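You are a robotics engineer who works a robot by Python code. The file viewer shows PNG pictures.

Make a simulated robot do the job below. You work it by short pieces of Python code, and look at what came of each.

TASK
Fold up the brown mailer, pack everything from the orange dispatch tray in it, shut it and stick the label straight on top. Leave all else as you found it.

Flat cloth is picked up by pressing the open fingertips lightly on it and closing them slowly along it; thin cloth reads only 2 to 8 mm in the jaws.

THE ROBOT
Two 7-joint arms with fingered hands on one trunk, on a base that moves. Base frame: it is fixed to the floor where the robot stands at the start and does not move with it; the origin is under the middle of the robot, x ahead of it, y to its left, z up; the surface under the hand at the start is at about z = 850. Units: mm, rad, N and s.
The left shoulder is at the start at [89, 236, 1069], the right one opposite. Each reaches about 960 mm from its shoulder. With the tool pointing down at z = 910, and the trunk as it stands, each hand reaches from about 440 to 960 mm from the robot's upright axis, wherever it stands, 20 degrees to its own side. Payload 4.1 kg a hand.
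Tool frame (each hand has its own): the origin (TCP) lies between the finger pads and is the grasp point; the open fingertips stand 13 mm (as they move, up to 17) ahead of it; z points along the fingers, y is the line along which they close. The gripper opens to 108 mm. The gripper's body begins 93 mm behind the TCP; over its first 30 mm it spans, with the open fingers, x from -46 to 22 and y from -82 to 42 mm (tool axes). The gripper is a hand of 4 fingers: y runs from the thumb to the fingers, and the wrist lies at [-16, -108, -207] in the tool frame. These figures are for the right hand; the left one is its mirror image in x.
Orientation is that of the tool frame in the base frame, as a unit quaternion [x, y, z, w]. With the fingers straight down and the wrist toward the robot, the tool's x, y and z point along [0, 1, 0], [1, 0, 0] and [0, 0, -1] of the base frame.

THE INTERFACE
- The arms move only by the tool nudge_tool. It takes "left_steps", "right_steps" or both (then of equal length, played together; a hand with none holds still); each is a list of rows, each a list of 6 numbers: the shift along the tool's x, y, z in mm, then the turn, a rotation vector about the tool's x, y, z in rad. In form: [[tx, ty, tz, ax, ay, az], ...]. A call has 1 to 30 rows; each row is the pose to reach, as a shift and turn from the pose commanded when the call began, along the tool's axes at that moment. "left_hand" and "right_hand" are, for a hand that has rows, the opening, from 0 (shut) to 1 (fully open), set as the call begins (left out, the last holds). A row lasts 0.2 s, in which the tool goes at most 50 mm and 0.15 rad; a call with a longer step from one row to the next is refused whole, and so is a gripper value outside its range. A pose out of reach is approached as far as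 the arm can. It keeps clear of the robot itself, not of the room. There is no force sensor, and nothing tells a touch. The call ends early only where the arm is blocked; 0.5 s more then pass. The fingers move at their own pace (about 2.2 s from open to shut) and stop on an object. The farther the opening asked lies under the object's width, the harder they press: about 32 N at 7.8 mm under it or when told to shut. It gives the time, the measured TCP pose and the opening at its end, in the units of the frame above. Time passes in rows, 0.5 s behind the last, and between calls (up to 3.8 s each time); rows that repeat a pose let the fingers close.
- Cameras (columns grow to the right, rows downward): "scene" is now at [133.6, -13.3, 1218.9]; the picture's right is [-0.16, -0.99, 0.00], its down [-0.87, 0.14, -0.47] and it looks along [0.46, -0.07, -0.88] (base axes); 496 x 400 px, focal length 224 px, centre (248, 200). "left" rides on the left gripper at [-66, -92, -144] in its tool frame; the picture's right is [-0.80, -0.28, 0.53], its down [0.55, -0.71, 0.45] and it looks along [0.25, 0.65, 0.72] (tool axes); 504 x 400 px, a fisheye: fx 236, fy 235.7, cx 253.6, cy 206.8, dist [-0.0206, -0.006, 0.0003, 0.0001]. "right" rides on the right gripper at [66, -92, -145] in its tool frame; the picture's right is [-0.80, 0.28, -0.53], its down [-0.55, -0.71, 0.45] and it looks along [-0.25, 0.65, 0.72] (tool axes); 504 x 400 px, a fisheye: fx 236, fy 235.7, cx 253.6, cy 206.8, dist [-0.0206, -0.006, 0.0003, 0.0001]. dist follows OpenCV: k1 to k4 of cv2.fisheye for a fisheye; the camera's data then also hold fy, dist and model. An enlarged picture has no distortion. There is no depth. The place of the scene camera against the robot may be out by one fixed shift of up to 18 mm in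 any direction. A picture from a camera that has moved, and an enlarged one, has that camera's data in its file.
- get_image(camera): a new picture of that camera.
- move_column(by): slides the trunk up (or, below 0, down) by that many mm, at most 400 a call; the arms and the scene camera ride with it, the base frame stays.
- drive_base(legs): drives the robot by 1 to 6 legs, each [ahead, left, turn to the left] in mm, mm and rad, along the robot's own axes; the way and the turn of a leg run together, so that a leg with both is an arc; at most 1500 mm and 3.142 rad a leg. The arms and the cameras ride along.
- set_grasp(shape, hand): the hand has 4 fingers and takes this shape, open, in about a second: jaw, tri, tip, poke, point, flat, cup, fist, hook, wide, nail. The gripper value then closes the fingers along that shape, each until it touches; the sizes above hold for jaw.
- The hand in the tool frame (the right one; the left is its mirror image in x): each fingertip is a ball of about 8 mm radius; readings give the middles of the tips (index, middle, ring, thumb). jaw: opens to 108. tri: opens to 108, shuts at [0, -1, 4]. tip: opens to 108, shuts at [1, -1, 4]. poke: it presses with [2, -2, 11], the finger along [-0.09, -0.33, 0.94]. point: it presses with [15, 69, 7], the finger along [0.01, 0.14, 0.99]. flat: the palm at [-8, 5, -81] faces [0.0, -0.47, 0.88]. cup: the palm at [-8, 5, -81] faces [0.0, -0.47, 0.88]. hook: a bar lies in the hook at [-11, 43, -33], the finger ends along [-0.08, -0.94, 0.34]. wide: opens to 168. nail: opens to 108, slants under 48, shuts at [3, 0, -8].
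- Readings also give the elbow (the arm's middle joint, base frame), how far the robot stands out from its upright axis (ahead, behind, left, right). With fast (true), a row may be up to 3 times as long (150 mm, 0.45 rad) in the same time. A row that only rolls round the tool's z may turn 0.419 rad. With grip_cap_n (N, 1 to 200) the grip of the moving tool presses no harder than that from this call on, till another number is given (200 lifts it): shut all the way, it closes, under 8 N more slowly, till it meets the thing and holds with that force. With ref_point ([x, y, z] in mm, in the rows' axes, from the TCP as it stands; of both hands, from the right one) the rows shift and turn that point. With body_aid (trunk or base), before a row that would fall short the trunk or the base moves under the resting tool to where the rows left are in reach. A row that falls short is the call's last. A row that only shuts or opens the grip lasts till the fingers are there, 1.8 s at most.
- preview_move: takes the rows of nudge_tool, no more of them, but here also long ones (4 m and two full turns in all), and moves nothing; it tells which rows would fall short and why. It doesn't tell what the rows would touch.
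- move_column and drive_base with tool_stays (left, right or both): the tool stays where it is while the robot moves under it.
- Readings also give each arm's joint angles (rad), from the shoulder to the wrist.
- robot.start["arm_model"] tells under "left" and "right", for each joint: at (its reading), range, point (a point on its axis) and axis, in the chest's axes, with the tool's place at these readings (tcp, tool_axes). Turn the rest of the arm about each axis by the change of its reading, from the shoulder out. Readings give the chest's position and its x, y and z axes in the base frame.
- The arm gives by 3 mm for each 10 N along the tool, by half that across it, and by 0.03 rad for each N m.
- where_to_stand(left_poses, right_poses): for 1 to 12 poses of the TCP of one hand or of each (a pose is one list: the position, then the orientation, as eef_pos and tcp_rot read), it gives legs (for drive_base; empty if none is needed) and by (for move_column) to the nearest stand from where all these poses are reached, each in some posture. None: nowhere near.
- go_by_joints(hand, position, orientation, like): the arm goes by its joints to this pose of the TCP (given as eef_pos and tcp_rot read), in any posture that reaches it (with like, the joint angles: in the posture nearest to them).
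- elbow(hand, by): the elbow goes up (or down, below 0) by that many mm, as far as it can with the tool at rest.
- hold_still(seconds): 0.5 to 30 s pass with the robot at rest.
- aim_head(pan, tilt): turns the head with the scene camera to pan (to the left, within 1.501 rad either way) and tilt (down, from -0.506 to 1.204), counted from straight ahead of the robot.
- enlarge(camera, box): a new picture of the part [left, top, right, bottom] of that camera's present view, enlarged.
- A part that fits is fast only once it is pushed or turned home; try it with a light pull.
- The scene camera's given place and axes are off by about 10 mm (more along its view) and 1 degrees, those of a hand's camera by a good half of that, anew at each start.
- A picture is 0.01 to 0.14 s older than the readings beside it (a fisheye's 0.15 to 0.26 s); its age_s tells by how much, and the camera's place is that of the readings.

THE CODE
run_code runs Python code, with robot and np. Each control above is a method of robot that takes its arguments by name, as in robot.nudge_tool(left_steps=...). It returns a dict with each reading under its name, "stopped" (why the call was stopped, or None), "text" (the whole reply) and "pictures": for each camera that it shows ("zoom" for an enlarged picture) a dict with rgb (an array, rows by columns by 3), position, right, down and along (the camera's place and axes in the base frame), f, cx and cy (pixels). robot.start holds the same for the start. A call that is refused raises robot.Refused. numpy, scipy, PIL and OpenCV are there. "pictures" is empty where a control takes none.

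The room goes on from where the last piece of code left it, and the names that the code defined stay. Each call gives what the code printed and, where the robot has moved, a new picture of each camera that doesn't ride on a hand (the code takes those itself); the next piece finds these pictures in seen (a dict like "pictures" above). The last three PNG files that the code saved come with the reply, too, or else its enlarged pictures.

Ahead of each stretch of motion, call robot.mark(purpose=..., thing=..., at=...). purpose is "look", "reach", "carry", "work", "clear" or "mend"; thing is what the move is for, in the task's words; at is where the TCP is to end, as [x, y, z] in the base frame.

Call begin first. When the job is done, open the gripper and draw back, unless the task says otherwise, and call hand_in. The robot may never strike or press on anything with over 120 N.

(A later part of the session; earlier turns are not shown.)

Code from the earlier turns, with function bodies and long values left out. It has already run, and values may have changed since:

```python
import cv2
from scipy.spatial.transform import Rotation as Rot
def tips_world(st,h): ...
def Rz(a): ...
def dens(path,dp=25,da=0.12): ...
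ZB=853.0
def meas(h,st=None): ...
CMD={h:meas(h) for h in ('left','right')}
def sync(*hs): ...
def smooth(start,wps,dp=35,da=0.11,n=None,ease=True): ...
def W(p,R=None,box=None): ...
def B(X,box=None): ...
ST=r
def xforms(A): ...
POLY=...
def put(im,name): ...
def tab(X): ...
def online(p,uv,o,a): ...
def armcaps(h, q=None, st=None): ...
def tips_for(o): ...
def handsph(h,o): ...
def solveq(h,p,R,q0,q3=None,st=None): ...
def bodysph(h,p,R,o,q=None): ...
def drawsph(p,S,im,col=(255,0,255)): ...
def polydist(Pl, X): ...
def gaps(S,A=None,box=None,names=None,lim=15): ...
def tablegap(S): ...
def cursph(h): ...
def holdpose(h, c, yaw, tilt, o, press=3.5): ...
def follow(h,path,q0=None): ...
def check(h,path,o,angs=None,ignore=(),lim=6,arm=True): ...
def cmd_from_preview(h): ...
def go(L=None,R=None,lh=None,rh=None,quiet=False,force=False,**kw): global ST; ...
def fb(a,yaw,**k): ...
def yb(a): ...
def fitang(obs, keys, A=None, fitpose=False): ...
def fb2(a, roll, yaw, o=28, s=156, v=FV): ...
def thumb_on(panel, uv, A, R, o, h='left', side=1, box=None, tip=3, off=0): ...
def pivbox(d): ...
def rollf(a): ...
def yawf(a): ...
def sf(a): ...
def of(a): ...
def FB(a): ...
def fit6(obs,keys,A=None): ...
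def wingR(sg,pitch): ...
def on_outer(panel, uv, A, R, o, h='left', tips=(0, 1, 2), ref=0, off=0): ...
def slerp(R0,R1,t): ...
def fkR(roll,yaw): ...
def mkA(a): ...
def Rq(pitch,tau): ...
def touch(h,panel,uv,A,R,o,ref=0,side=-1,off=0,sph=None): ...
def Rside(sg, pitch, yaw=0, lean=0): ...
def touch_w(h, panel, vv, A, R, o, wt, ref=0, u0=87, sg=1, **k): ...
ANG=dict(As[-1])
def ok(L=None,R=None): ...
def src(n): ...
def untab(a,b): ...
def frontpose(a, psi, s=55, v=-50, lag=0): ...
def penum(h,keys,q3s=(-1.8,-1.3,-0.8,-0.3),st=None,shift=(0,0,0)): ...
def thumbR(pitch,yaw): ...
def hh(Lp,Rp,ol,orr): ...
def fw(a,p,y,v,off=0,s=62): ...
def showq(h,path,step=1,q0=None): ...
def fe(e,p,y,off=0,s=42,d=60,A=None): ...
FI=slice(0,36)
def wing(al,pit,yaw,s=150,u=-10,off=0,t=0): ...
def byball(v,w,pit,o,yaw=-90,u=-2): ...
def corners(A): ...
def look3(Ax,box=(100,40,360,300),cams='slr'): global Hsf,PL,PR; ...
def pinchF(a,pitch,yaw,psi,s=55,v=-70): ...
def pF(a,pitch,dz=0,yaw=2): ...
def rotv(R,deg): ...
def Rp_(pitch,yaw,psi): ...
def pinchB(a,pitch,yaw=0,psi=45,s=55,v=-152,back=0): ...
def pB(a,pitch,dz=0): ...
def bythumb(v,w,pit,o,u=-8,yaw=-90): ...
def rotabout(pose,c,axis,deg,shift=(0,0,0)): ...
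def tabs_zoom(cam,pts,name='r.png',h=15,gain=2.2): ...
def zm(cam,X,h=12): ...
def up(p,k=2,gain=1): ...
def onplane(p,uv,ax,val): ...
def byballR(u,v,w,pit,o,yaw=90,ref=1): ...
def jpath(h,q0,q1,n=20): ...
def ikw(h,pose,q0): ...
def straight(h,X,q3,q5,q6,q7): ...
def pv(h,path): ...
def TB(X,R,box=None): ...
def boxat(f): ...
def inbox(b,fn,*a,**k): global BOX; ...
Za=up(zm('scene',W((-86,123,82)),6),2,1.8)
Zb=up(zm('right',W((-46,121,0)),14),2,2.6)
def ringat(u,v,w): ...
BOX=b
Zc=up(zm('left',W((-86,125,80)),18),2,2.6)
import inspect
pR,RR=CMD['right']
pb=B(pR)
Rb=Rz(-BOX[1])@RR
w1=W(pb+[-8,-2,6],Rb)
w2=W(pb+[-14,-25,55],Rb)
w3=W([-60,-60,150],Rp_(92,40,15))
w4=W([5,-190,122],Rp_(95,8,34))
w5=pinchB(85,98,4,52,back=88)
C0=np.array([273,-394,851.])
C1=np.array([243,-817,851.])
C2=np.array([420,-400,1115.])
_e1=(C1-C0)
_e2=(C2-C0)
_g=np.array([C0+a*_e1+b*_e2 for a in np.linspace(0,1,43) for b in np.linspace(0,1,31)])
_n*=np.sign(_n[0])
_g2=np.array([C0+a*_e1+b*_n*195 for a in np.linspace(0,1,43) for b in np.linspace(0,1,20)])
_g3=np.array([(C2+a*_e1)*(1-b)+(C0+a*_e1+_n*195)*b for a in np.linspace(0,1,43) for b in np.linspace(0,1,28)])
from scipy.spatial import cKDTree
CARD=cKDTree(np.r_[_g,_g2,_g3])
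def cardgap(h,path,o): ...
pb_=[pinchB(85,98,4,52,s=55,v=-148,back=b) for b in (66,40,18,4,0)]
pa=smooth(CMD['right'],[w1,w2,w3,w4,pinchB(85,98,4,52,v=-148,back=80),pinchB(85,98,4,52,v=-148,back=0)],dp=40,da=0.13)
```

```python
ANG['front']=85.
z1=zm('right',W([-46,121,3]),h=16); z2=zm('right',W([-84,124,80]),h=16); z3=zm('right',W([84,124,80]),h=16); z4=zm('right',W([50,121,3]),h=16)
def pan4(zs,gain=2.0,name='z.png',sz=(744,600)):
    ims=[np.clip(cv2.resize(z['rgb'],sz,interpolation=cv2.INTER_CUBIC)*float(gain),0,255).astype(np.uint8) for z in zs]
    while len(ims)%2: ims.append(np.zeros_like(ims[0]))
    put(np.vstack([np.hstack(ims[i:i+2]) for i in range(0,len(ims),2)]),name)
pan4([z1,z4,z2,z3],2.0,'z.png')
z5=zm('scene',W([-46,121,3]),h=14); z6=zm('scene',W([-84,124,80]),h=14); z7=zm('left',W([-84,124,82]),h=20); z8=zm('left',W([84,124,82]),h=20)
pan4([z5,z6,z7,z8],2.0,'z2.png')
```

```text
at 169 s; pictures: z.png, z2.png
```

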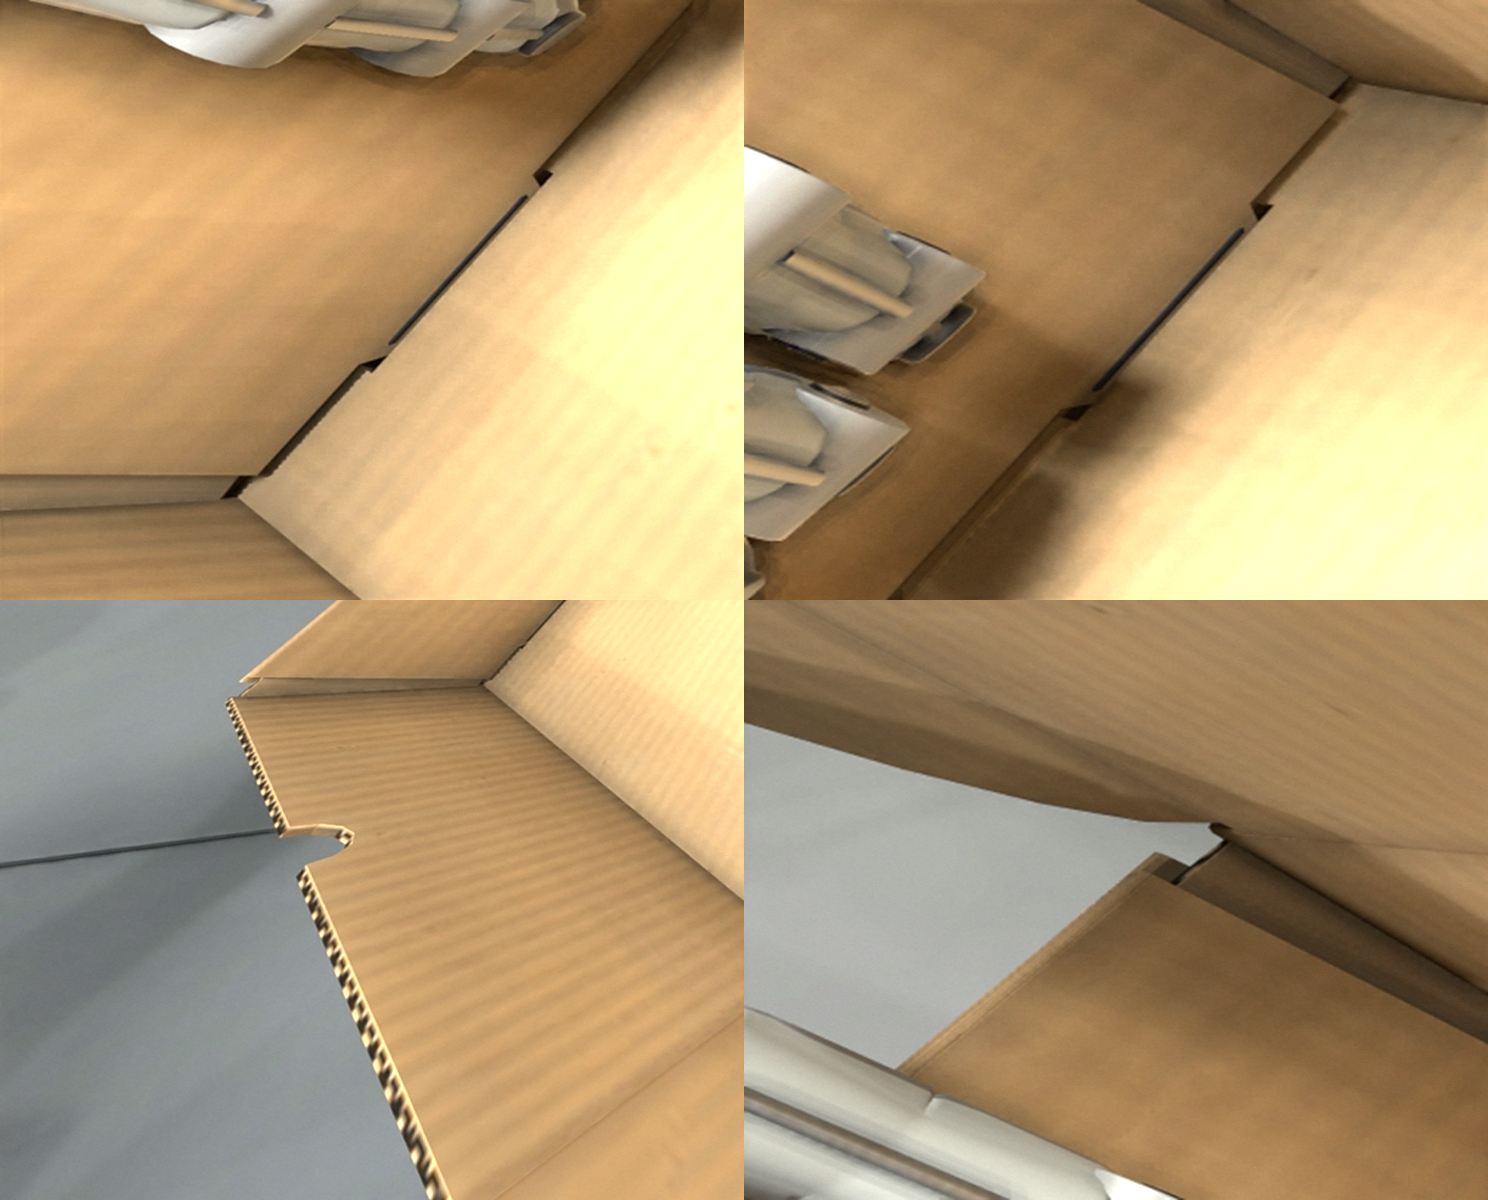

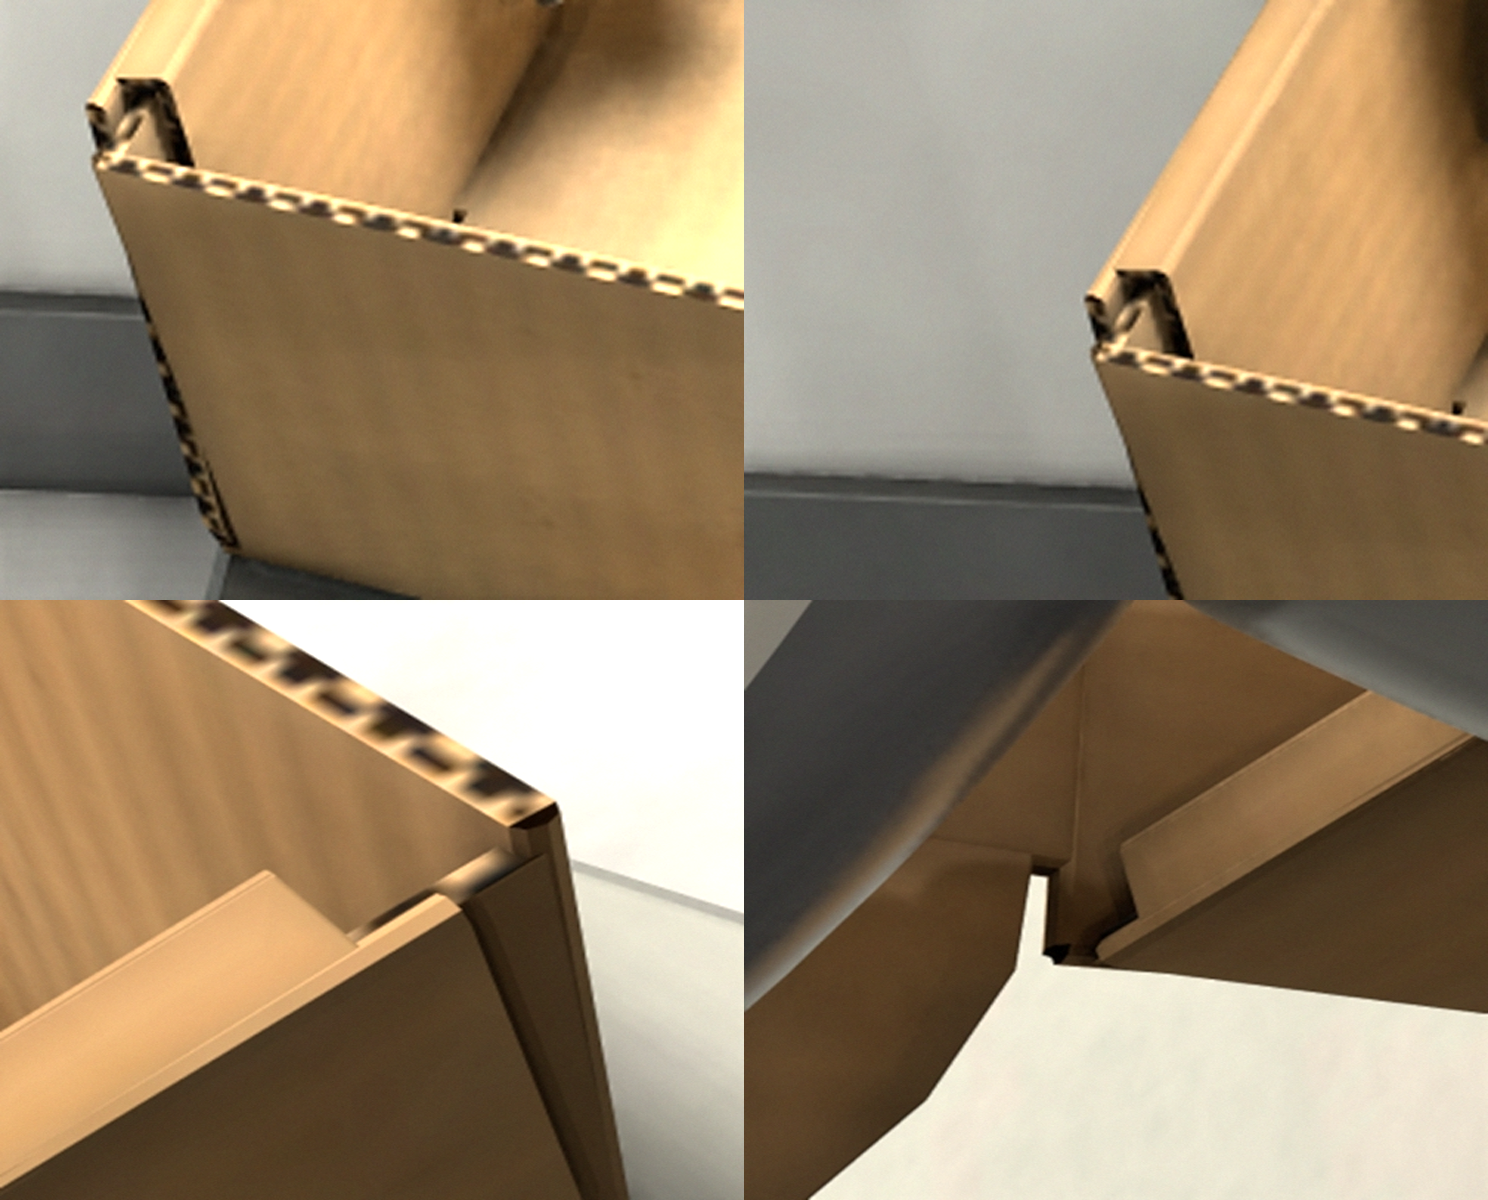

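```python
Z_before=[z1,z4,z5,z7]
pL,RL=CMD['left']; pm,Rm=meas('left')
tgt=(pL+np.array([0,0,3.0]),RL)
robot.mark(purpose='work',thing='inner wall of the mailer: try whether its tabs hold',at=[float(x) for x in tgt[0]])
go(L=[tgt,tgt],lh=17/108)
z1=zm('right',W([-46,121,3]),h=16); z4=zm('right',W([50,121,3]),h=16)
z5=zm('scene',W([-46,121,3]),h=14); z7=zm('left',W([-84,124,82]),h=20)
pan4([z1,z4,z5,z7],2.0,'z.png')
```

```text
t 170.2 chest z 1157.7
left tcp [369.7 215.6 884.8] dev [ 0.5 -1.3  0.8] rot dev [-0.004  0.004  0.009] open 16.3 q [ 0.96  0.76 -0.71  1.71  1.71 -1.5  -0.85] elb [ 165.  529. 1036.]
right tcp [378.5 -66.4 906.2] dev [-0.5  0.2 -0.9] rot dev [ 0.002 -0.003  0.002] open 46.5 q [ 1.22  1.26 -1.5   1.79 -1.86  0.22 -1.61] elb [  58. -444. 1180.]
at 170 s; pictures: scene, z.png
```

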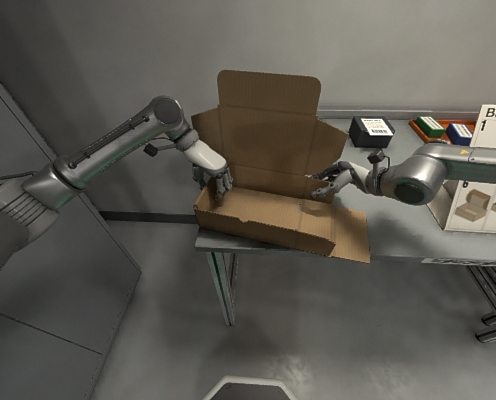

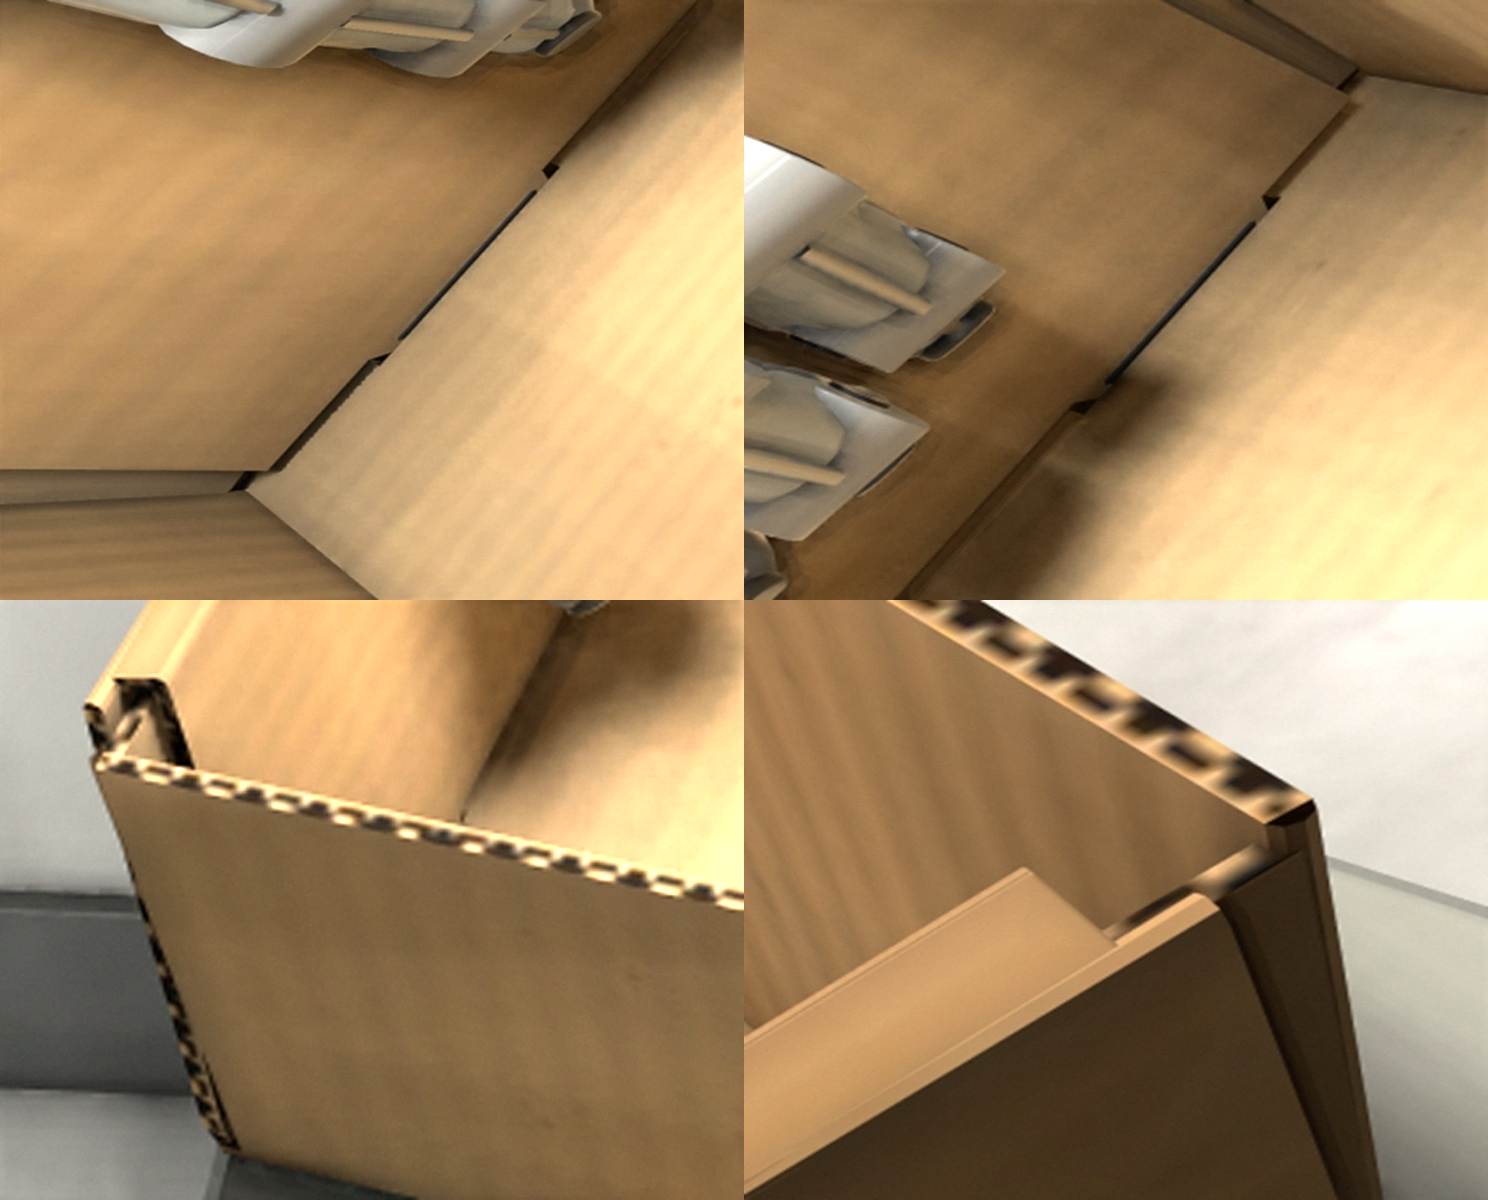

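```python
print(B(tips_world(ST,'left')).round(1)); print(np.array(ST['left_fingertips']).round(1))
print('cam',B(z4['position']).round(0))
zz=zm('scene',W([10,121,25]),h=18); zl=zm('left',W([10,130,30]),h=30); zr=zm('right',W([10,118,25]),h=22)
pan4([zz,zl,zr],2.0,'z.png')
print(ST['text'][:1500])
```

```text
[[ -0.  108.4  27.7]
 [ 18.2 109.1  28.5]
 [ 36.4 109.   31. ]
 [ 11.  139.3  29.6]]
[[ -9.1  14.5   3.9]
 [  9.   12.8   2.7]
 [ 27.2  11.9  -0.2]
 [  0.3 -17.    2.7]]
cam [  28. -229.  207.]
t: 170.2
left_eef_pos: [369.7, 215.6, 884.8]
left_tcp_rot: [0.988, -0.156, -0.009, -0.016]
left_opening: 16.3
left_shape: jaw
left_fingertips: [[-9.1, 14.5, 3.9], [9.0, 12.8, 2.7], [27.2, 11.9, -0.2], [0.3, -17.0, 2.7]]
left_joint angles: [0.955, 0.756, -0.71, 1.709, 1.709, -1.497, -0.846]
left_elbow: [164.7, 529.1, 1036.1]
right_eef_pos: [378.5, -66.4, 906.2]
right_tcp_rot: [0.71, 0.548, 0.299, -0.327]
right_opening: 46.5
right_shape: jaw
right_fingertips: [[7.4, 31.0, 3.7], [-10.3, 30.0, 3.6], [-27.5, 32.3, 0.0], [-3.2, -30.5, 2.5]]
right_joint angles: [1.215, 1.26, -1.504, 1.791, -1.857, 0.216, -1.607]
right_elbow: [57.8, -444.0, 1180.0]
left joints allow a turn about the tool's z of: [2.443, -2.269]
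trunk travel left (down, up): [-664.0, 276.0]
robot x, y, heading: [-246.3, 107.8, -0.036]
stands out: [714.0, 289.0, 517.0, 623.0]
chest position: [-240.4, 107.7, 1157.7]
chest axes: [[0.9993, -0.0382, -0.0045], [0.0382, 0.9993, 0.0005], [0.0045, -0.0007, 1.0]]
head pan, tilt: [0.051, 0.801]
at 170 s; pictures: z.png
```

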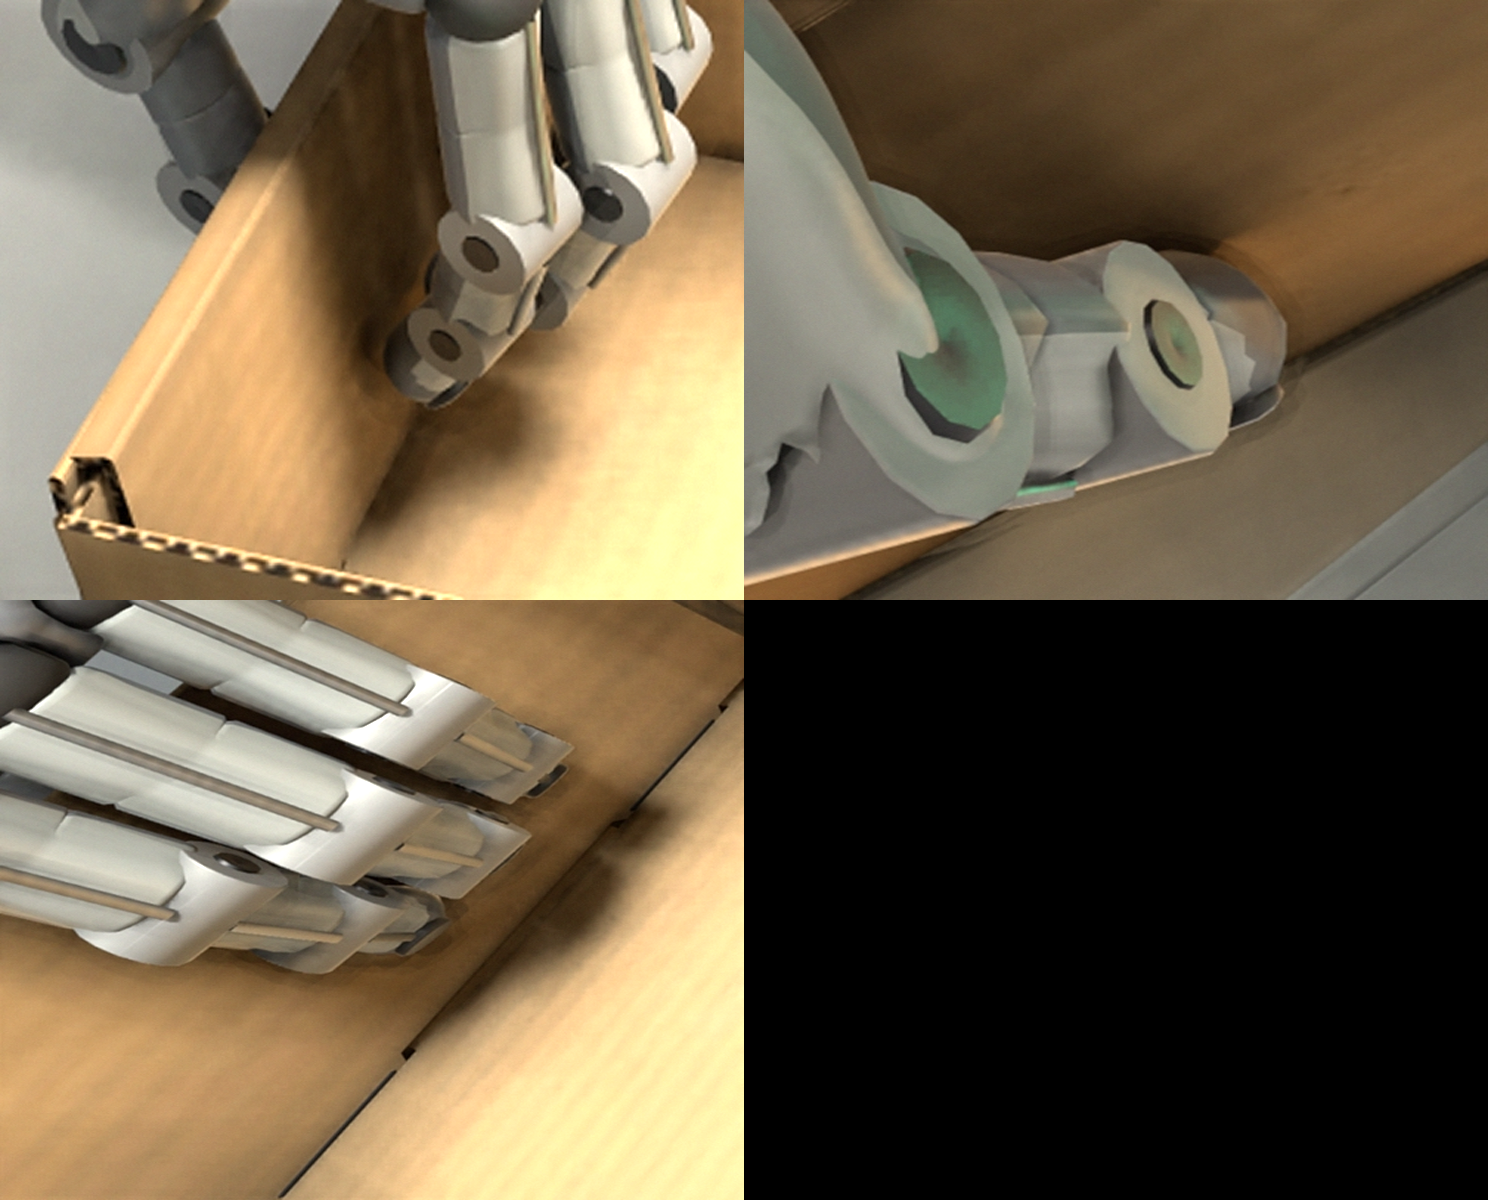

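```python
import linecache
ks=sorted([k for k in linecache.cache if k.startswith('code')],key=lambda s:int(s[4:]))
print(len(ks),ks[-3:])
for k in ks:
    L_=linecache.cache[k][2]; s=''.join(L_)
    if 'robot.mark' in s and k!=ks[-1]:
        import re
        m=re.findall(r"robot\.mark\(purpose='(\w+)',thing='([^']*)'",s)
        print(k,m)
```

```text
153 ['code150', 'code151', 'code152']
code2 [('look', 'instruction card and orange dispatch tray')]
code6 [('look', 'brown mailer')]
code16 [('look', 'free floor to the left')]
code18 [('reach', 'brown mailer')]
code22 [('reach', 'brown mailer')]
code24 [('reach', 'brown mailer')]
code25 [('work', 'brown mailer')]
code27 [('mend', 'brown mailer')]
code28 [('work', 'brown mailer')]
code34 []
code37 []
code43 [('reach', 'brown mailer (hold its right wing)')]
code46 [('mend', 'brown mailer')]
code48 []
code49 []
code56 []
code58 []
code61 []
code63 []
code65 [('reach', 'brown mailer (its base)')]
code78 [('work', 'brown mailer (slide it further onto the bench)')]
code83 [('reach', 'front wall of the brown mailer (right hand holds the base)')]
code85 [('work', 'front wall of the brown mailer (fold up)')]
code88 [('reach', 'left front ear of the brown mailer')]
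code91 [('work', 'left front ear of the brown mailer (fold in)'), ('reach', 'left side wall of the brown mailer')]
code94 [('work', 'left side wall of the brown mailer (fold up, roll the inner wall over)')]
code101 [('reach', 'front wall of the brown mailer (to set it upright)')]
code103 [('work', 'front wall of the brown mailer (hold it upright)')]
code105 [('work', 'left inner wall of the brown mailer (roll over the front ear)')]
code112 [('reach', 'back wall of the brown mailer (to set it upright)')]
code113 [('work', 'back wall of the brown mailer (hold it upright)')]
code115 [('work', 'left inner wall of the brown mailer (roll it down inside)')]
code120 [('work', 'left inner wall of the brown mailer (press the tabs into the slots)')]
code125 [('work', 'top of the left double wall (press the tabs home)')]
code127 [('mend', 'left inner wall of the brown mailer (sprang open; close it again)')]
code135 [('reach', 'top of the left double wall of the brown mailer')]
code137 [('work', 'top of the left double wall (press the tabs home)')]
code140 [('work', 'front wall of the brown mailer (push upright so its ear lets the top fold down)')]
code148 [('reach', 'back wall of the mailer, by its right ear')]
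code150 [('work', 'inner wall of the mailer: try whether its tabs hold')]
at 170 s; pictures: none, as the robot has not moved
```

```python
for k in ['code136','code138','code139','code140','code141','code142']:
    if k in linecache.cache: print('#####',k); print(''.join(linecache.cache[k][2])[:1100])
Zn=up(zm('left',W((-84,123,84)),16),2,2.6); Zs=up(zm('scene',W((-86,123,82)),6),2,1.8)
pan4([Zc,Zn,Za,Zs],1.0,'z.png')
put(Zb['rgb'],'z2.png')
```

```text
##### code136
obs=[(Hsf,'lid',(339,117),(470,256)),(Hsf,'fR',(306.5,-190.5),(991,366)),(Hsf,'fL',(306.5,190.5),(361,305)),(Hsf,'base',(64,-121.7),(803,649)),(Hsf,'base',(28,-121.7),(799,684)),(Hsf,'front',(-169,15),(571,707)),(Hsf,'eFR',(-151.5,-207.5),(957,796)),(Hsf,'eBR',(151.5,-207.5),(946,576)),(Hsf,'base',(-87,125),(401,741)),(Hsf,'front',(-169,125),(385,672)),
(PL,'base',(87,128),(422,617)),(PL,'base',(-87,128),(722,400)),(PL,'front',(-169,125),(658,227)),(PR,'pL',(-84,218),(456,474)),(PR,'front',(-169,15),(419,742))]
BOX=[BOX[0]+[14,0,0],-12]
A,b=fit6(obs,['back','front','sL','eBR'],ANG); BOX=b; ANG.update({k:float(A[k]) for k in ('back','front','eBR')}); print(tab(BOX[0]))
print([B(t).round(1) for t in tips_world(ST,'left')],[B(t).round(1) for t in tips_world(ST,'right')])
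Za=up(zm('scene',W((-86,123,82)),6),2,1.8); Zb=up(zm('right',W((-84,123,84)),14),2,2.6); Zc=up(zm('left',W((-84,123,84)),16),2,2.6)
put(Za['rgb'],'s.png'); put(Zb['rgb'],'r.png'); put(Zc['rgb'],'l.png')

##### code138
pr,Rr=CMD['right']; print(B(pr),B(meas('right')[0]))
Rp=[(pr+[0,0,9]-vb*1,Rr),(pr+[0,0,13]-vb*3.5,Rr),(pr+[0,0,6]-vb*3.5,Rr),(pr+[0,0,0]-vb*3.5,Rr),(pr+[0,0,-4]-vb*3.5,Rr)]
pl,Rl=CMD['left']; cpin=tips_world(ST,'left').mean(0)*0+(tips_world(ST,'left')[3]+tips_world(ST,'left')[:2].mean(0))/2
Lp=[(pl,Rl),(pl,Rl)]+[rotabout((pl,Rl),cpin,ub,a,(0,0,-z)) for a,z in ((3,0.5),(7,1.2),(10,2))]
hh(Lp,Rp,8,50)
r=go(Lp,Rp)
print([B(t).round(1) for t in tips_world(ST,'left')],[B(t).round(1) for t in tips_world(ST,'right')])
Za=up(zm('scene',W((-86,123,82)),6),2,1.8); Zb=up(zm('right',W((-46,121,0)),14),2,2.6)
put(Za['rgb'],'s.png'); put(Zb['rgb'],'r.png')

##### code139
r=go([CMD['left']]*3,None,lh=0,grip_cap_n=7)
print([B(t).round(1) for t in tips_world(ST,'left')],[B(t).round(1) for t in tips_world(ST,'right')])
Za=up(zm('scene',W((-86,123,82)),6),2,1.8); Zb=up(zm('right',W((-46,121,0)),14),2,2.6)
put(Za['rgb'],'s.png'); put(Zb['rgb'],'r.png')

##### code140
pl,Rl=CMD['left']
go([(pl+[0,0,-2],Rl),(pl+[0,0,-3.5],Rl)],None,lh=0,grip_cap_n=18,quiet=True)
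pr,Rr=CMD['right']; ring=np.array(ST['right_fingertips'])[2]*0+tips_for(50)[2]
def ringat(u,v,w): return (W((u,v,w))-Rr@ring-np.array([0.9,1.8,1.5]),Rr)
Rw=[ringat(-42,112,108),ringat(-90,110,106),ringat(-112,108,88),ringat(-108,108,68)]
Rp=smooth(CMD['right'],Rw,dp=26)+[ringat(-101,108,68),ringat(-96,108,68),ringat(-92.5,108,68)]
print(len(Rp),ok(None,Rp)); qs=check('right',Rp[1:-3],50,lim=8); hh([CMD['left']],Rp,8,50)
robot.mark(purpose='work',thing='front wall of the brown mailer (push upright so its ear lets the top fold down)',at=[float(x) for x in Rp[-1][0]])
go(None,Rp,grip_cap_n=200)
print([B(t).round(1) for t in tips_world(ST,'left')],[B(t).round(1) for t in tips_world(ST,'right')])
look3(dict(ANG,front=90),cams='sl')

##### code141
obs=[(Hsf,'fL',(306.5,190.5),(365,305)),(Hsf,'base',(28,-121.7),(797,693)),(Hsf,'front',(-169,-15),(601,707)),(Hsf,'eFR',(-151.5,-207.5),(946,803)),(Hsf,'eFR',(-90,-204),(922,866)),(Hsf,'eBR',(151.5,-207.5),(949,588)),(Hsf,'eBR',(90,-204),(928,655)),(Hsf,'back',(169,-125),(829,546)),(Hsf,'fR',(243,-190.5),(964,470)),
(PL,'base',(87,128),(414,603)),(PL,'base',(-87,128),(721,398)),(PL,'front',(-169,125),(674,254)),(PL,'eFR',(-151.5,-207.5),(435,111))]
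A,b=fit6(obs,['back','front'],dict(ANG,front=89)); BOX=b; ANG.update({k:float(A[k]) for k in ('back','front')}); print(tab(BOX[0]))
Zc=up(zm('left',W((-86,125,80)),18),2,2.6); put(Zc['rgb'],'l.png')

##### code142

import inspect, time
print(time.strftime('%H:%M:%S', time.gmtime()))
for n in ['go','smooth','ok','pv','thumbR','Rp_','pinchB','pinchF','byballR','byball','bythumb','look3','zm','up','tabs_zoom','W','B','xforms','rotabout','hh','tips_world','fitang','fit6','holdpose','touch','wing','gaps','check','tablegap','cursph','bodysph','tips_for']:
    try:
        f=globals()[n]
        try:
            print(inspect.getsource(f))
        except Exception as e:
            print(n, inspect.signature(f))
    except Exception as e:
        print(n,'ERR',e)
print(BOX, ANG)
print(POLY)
at 170 s; pictures: z.png, z2.png
```

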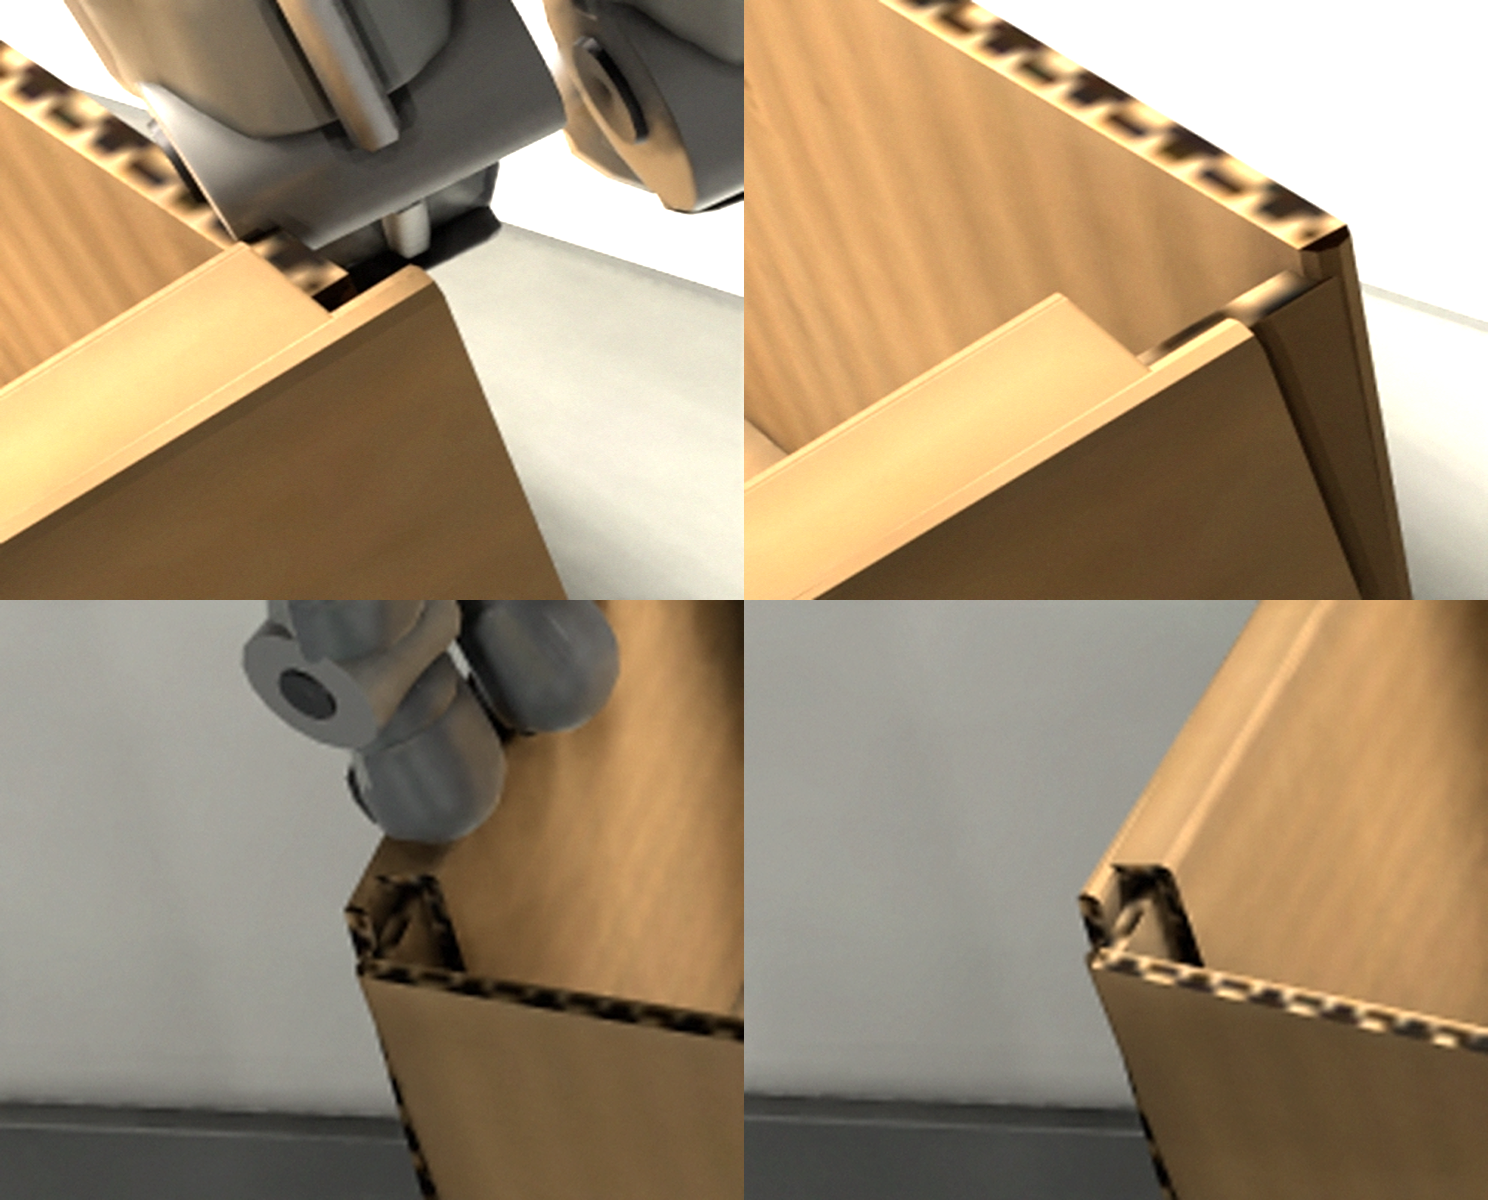

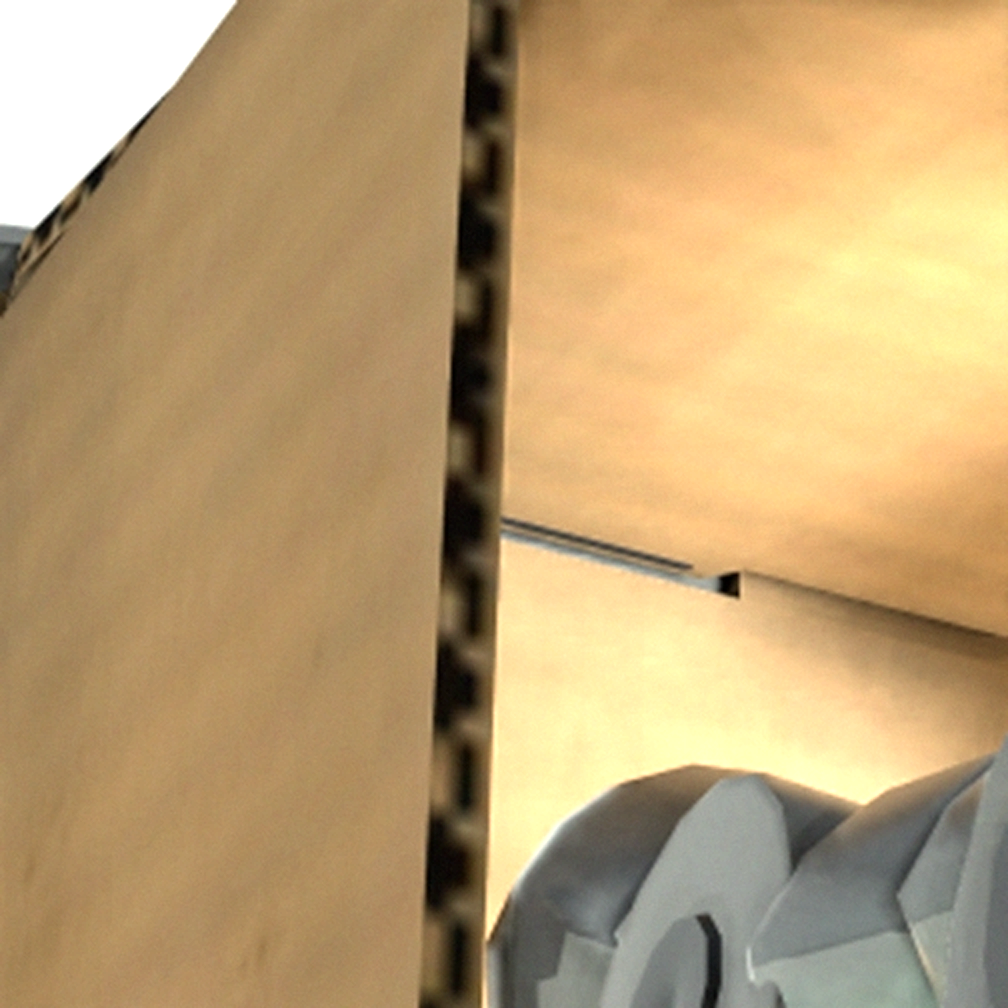

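```python
ANG.update(front=85.,back=85.3,sL=90,tL=180,eFL=90,eBL=90)
def moved(pose,b0,b1):
    Q=Rz(b1[1]-b0[1]); return b1[0]+Q@(pose[0]-b0[0]),Q@pose[1]
def contact(h,pose,o,panel,A):
    S=bodysph(h,*pose,o); T=xforms(A)[panel]; Xl=(B(S[:,:3])-T[:3,3])@T[:3,:3]
    d=np.hypot(polydist(POLY[panel],Xl[:,:2]),Xl[:,2]+0.75)-0.75-S[:,3]; i=d.argmin(); return int(i),Xl[i,:2].round(0),round(float(d[i]),1)
ALL=slice(0,47)
def slerpR(R0,R1,t): return Rot.from_rotvec(Rot.from_matrix(R1@R0.T).as_rotvec()*t).as_matrix()@R0
Ra=Rp_(96,4,50); Rb_=thumbR(50,36)
print(np.degrees(Rot.from_matrix(Rb_@Ra.T).magnitude()))
def be(e,R,o,s=42,d=62,off=0,sph=FI): return W(*touch('right','eBR',(87+s,-125-d),dict(ANG,eBR=e),R,o,ref=1,off=off,sph=sph))
seq=[(0,0,100,42,68),(10,0.02,92,42,68),(24,0.05,82,42,68),(39,0.1,72,42,66),(54,0.16,62,42,64),(68,0.24,52,42,62),(82,0.33,42,43,60),(95,0.43,32,44,58),(108,0.54,22,45,56),(121,0.65,12,46,56),(134,0.76,2,47,58),(146,0.87,0,48,62),(156,0.95,0,48,66),(164,1,0,48,68)]
for e,t,o,s,d in seq:
    P=be(e,slerpR(Ra,Rb_,t),o,s,d); A=dict(ANG,eBR=e); S=bodysph('right',*P,o)
    print(e,B(P[0]).round(),contact('right',P,o,'eBR',A),gaps(S,A,lim=12),'thumb',gaps(S[36:47],A,names=['eBR'],lim=40))
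```

```text
66.55955843050528
0 [  48. -194.   56.] (4, array([ 158., -199.]), 0.0) {'eBR': (0.0, 4)} thumb {}
10 [  38. -195.   56.] (0, array([ 143., -181.]), 0.0) {'eBR': (0.0, 0)} thumb {}
24 [  28. -194.   55.] (0, array([ 143., -182.]), 0.0) {'eBR': (0.0, 0)} thumb {}
39 [  19. -188.   54.] (0, array([ 142., -182.]), 0.0) {'eBR': (0.0, 0)} thumb {}
54 [  12. -180.   52.] (0, array([ 142., -184.]), 0.0) {'eBR': (0.0, 0)} thumb {}
68 [   7. -170.   51.] (0, array([ 141., -186.]), 0.0) {'eBR': (0.0, 0)} thumb {'eBR': (33.8, 0)}
82 [   4. -157.   50.] (0, array([ 141., -188.]), 0.0) {'eBR': (0.0, 0)} thumb {'eBR': (29.6, 0)}
95 [   6. -142.   50.] (0, array([ 140., -191.]), -0.0) {'eBR': (-0.0, 0)} thumb {'eBR': (26.8, 0)}
108 [  10. -126.   50.] (0, array([ 140., -193.]), 0.0) {'eBR': (0.0, 0)} thumb {'eBR': (24.2, 0)}
121 [  17. -110.   51.] (2, array([ 158., -190.]), 0.0) {'eBR': (0.0, 2)} thumb {'eBR': (22.3, 0)}
134 [ 25. -93.  53.] (2, array([ 158., -196.]), 0.0) {'eBR': (0.0, 2)} thumb {'eBR': (18.0, 0)}
146 [ 34. -77.  52.] (14, array([ 156., -185.]), 0.0) {'eBR': (0.0, 14)} thumb {'eBR': (15.7, 0)}
156 [ 40. -66.  50.] (26, array([ 159., -173.]), -0.0) {'eBR': (-0.0, 26)} thumb {'eBR': (17.1, 0)}
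164 [ 46. -60.  49.] (26, array([ 160., -177.]), 0.0) {'eBR': (0.0, 26)} thumb {'eBR': (19.5, 0)}
at 170 s; pictures: none, as the robot has not moved
```

```python
def fre(e,R,o=0,s=44,d=60,off=0,ref=0): return W(*touch('right','eFR',(-87-s,-125-d),dict(ANG,eFR=e),R,o,ref=ref,off=off,sph=ALL))
def wingR(al,pit,yaw,s=150,u=-10,off=0,t=0,o=70): return W(*touch('right','tR',(u,-128-s),dict(ANG,sR=al,tR=t),thumbR(pit,yaw),o,ref=1,off=off,sph=FI))
seqF=[(0,46,48,44,46),(14,45,50,44,48),(30,44,53,44,50),(48,43,57,44,52),(66,42,61,44,56),(84,42,66,44,60),(102,43,72,44,62),(120,45,78,45,63),(136,47,83,46,64),(150,49,87,47,65),(158,50,89,47,65),(164,50,90,47,65)]
for e,p,y,s,d in seqF:
    P=fre(e,thumbR(p,y),0,s,d); A=dict(ANG,eFR=e,eBR=85); S=bodysph('right',*P,0)
    print(e,B(P[0]).round(),contact('right',P,0,'eFR',A),gaps(S,A,lim=12),tablegap(S))
def chain():
    Rp=[be(0,Ra,100,42,68)]+[be(e,slerpR(Ra,Rb_,t),o,s,d) for e,t,o,s,d in (seq[4],seq[8],seq[-1])]
    Rp+=[W((-40,-140,112),thumbR(48,42))]+[fre(e,thumbR(p,y),0,s,d) for e,p,y,s,d in (seqF[0],seqF[5],seqF[-1],seqF[5])]
    Rp+=[W((-125,-250,50),thumbR(28,62)),W((-140,-295,-66),thumbR(18,62)),wingR(0,18,62,u=-52,off=7),wingR(45,30,73,u=-25),wingR(90,42,84,u=-3,s=154)]
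    Rp+=[byballR(-2,-104,151,48,70,89),byballR(-2,-73,129,54,70,90),byballR(-2,-77,102,54,50,90),W((-5,-112,50),thumbR(72,90)),W((-5,-122,37),thumbR(95,90)),W((-5,-125,36),thumbR(74,90))]
    return Rp
def boxat(a,b,yaw): 
    X=np.array(untab(a,b)); return [np.array([X[0],X[1],ZB]),yaw]
print(tab(BOX[0]))
for a,b,yaw in [(85,-141,-19.5),(90,-141,-22),(95,-141,-24),(90,-150,-22)]:
    bx=boxat(a,b,yaw); Rp=inbox(bx,chain); Lp=[moved(CMD['left'],BOX,bx)]
    print(a,b,yaw,'R:',pv('right',Rp),'| L:',pv('left',Lp))
    print('   under-wing table gap',[tablegap(bodysph('right',*p,70)) for p in Rp[9:13]], 'corners',[np.round(tab(W(c,box=bx))).tolist() for c in [(-87,128,0),(87,128,0),(-87,-128,0),(-81,-299,0)]])
```

```text
0 [-128. -182.   39.] (26, array([-153., -197.]), -0.0) {'eFR': (-0.0, 26)} (46.2, 24)
14 [-108. -191.   40.] (26, array([-153., -205.]), 0.0) {'eFR': (0.0, 26)} (39.7, 24)
30 [ -83. -191.   42.] (26, array([-153., -211.]), 0.0) {'eFR': (0.0, 26)} (28.8, 36)
48 [ -59. -182.   44.] (14, array([-151., -197.]), -0.0) {'eFR': (-0.0, 14)} (28.1, 36)
66 [ -40. -169.   46.] (2, array([-152., -183.]), 0.0) {'eFR': (0.0, 2)} (29.4, 36)
84 [ -27. -152.   47.] (2, array([-152., -187.]), 0.0) {'eFR': (0.0, 2)} (30.5, 36)
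102 [ -22. -132.   47.] (2, array([-152., -189.]), 0.0) {'eFR': (0.0, 2), 'eBR': (-4.1, 25)} (31.0, 36)
120 [ -24. -111.   48.] (2, array([-153., -190.]), -0.0) {'eFR': (-0.0, 2), 'eBR': (10.8, 24)} (32.1, 36)
136 [-31. -94.  49.] (2, array([-154., -192.]), -0.0) {'eFR': (-0.0, 2)} (32.9, 36)
150 [-42. -81.  49.] (2, array([-155., -193.]), -0.0) {'eFR': (-0.0, 2)} (33.3, 36)
158 [-49. -76.  48.] (2, array([-155., -193.]), -0.0) {'eFR': (-0.0, 2)} (32.9, 36)
164 [-55. -72.  48.] (2, array([-155., -193.]), -0.0) {'eFR': (-0.0, 2)} (32.3, 36)
[ 112.5 -141.1]
85 -141 -19.5 R: right hand would fall short: row 4, 5, 6 (row 4: joint 5, 7 at its end (1 is at the shoulder); short by 24.0 mm and 0.175 rad; another posture of the arm reaches the last pose; with body_aid the robot looks for a place from which the rows are in reach) | L: every row is in reach
   under-wing table gap [(107.6, 24), (97.3, 24), (28.0, 24), (35.5, 36)] corners [[39.0, 7.0], [206.0, -44.0], [-36.0, -238.0], [-80.0, -403.0]]
90 -141 -22 R: right hand would fall short: row 4, 5, 6, 7 (row 4: joint 5, 7 at its end (1 is at the shoulder); short by 40.0 mm and 0.279 rad; another posture of the arm reaches the last pose; with body_aid the robot looks for a place from which the rows are in reach) | L: every row is in reach
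   under-wing table gap [(110.1, 24), (103.1, 24), (34.4, 24), (41.2, 36)] corners [[51.0, 9.0], [215.0, -49.0], [-35.0, -233.0], [-86.0, -396.0]]
95 -141 -24 R: right hand would fall short: row 4, 5, 6, 7 (row 4: joint 5 at its end (1 is at the shoulder); short by 63.0 mm and 0.436 rad; another posture of the arm reaches the last pose; with body_aid the robot looks for a place from which the rows are in reach) | L: every row is in reach
   under-wing table gap [(111.4, 24), (106.5, 24), (38.4, 24), (44.7, 36)] corners [[61.0, 10.0], [223.0, -54.0], [-33.0, -228.0], [-90.0, -390.0]]
90 -150 -22 R: right hand would fall short: row 4, 5, 6, 7 (row 4: joint 5, 7 at its end (1 is at the shoulder); short by 33.0 mm and 0.227 rad; another posture of the arm reaches the last pose; with body_aid the robot looks for a place from which the rows are in reach) | L: every row is in reach
   under-wing table gap [(110.1, 24), (103.1, 24), (34.4, 24), (41.2, 36)] corners [[51.0, -0.0], [215.0, -58.0], [-35.0, -242.0], [-86.0, -405.0]]
at 170 s; pictures: scene
```

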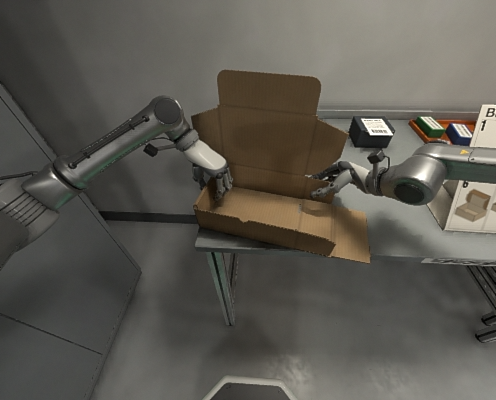

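```python
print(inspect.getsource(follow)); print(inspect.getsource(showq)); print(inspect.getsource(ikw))
am=robot.start['arm_model']['right']
js=[v for k,v in am.items() if isinstance(v,list) and len(v)==7] if isinstance(am,dict) else am
try:
    print([j['range'] for j in am['joints']])
except Exception as e: print(type(am), am if not isinstance(am,dict) else am.keys())
bx=boxat(88,-145,-20.5); Rp=inbox(bx,chain)
P=dens([CMD['right']]+Rp,30,0.1); qs=follow('right',P)
for p in Rp:
    i=min(range(len(P)),key=lambda i:np.linalg.norm(P[i][0]-p[0])+100*np.linalg.norm(P[i][1]-p[1]))
    print(B(p[0],bx).round(),qs[i][0].round(2),round(qs[i][1],1))
```

```text
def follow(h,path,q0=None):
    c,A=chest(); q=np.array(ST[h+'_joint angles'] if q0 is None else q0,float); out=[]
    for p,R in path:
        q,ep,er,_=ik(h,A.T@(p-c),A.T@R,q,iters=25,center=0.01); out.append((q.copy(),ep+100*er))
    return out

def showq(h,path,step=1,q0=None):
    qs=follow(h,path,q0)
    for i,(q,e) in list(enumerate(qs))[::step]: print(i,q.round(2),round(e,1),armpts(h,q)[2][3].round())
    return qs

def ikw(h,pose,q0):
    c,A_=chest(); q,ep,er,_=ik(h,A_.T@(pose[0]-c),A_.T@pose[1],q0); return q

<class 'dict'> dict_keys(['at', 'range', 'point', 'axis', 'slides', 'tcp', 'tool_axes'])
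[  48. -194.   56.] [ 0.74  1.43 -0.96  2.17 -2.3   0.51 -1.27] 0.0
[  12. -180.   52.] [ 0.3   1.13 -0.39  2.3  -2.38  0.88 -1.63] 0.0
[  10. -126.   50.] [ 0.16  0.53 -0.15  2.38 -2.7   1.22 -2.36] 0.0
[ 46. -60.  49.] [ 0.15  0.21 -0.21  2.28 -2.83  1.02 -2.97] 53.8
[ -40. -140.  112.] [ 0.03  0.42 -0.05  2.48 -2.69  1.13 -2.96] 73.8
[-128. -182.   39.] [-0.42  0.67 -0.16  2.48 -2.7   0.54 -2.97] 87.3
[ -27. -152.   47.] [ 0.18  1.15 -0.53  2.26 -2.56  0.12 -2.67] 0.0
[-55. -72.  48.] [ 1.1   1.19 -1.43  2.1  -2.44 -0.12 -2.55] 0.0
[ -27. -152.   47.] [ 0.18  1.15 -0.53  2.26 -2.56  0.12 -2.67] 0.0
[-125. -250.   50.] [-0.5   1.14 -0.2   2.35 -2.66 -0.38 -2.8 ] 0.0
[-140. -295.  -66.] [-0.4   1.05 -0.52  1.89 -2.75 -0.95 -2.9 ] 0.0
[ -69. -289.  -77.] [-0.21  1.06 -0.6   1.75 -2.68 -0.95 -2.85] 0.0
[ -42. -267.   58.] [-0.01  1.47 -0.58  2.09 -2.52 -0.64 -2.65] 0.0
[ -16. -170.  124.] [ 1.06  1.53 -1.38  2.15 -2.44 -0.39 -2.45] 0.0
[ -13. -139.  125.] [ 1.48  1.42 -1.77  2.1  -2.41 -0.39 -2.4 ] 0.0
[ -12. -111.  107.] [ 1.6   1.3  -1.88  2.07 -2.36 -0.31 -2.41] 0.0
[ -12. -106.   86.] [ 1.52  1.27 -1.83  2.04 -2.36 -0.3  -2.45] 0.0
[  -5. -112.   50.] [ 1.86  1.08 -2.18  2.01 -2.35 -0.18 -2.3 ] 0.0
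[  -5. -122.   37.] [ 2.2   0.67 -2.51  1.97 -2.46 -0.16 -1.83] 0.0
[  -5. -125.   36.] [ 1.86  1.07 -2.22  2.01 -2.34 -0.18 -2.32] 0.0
at 170 s; pictures: none, as the robot has not moved
```

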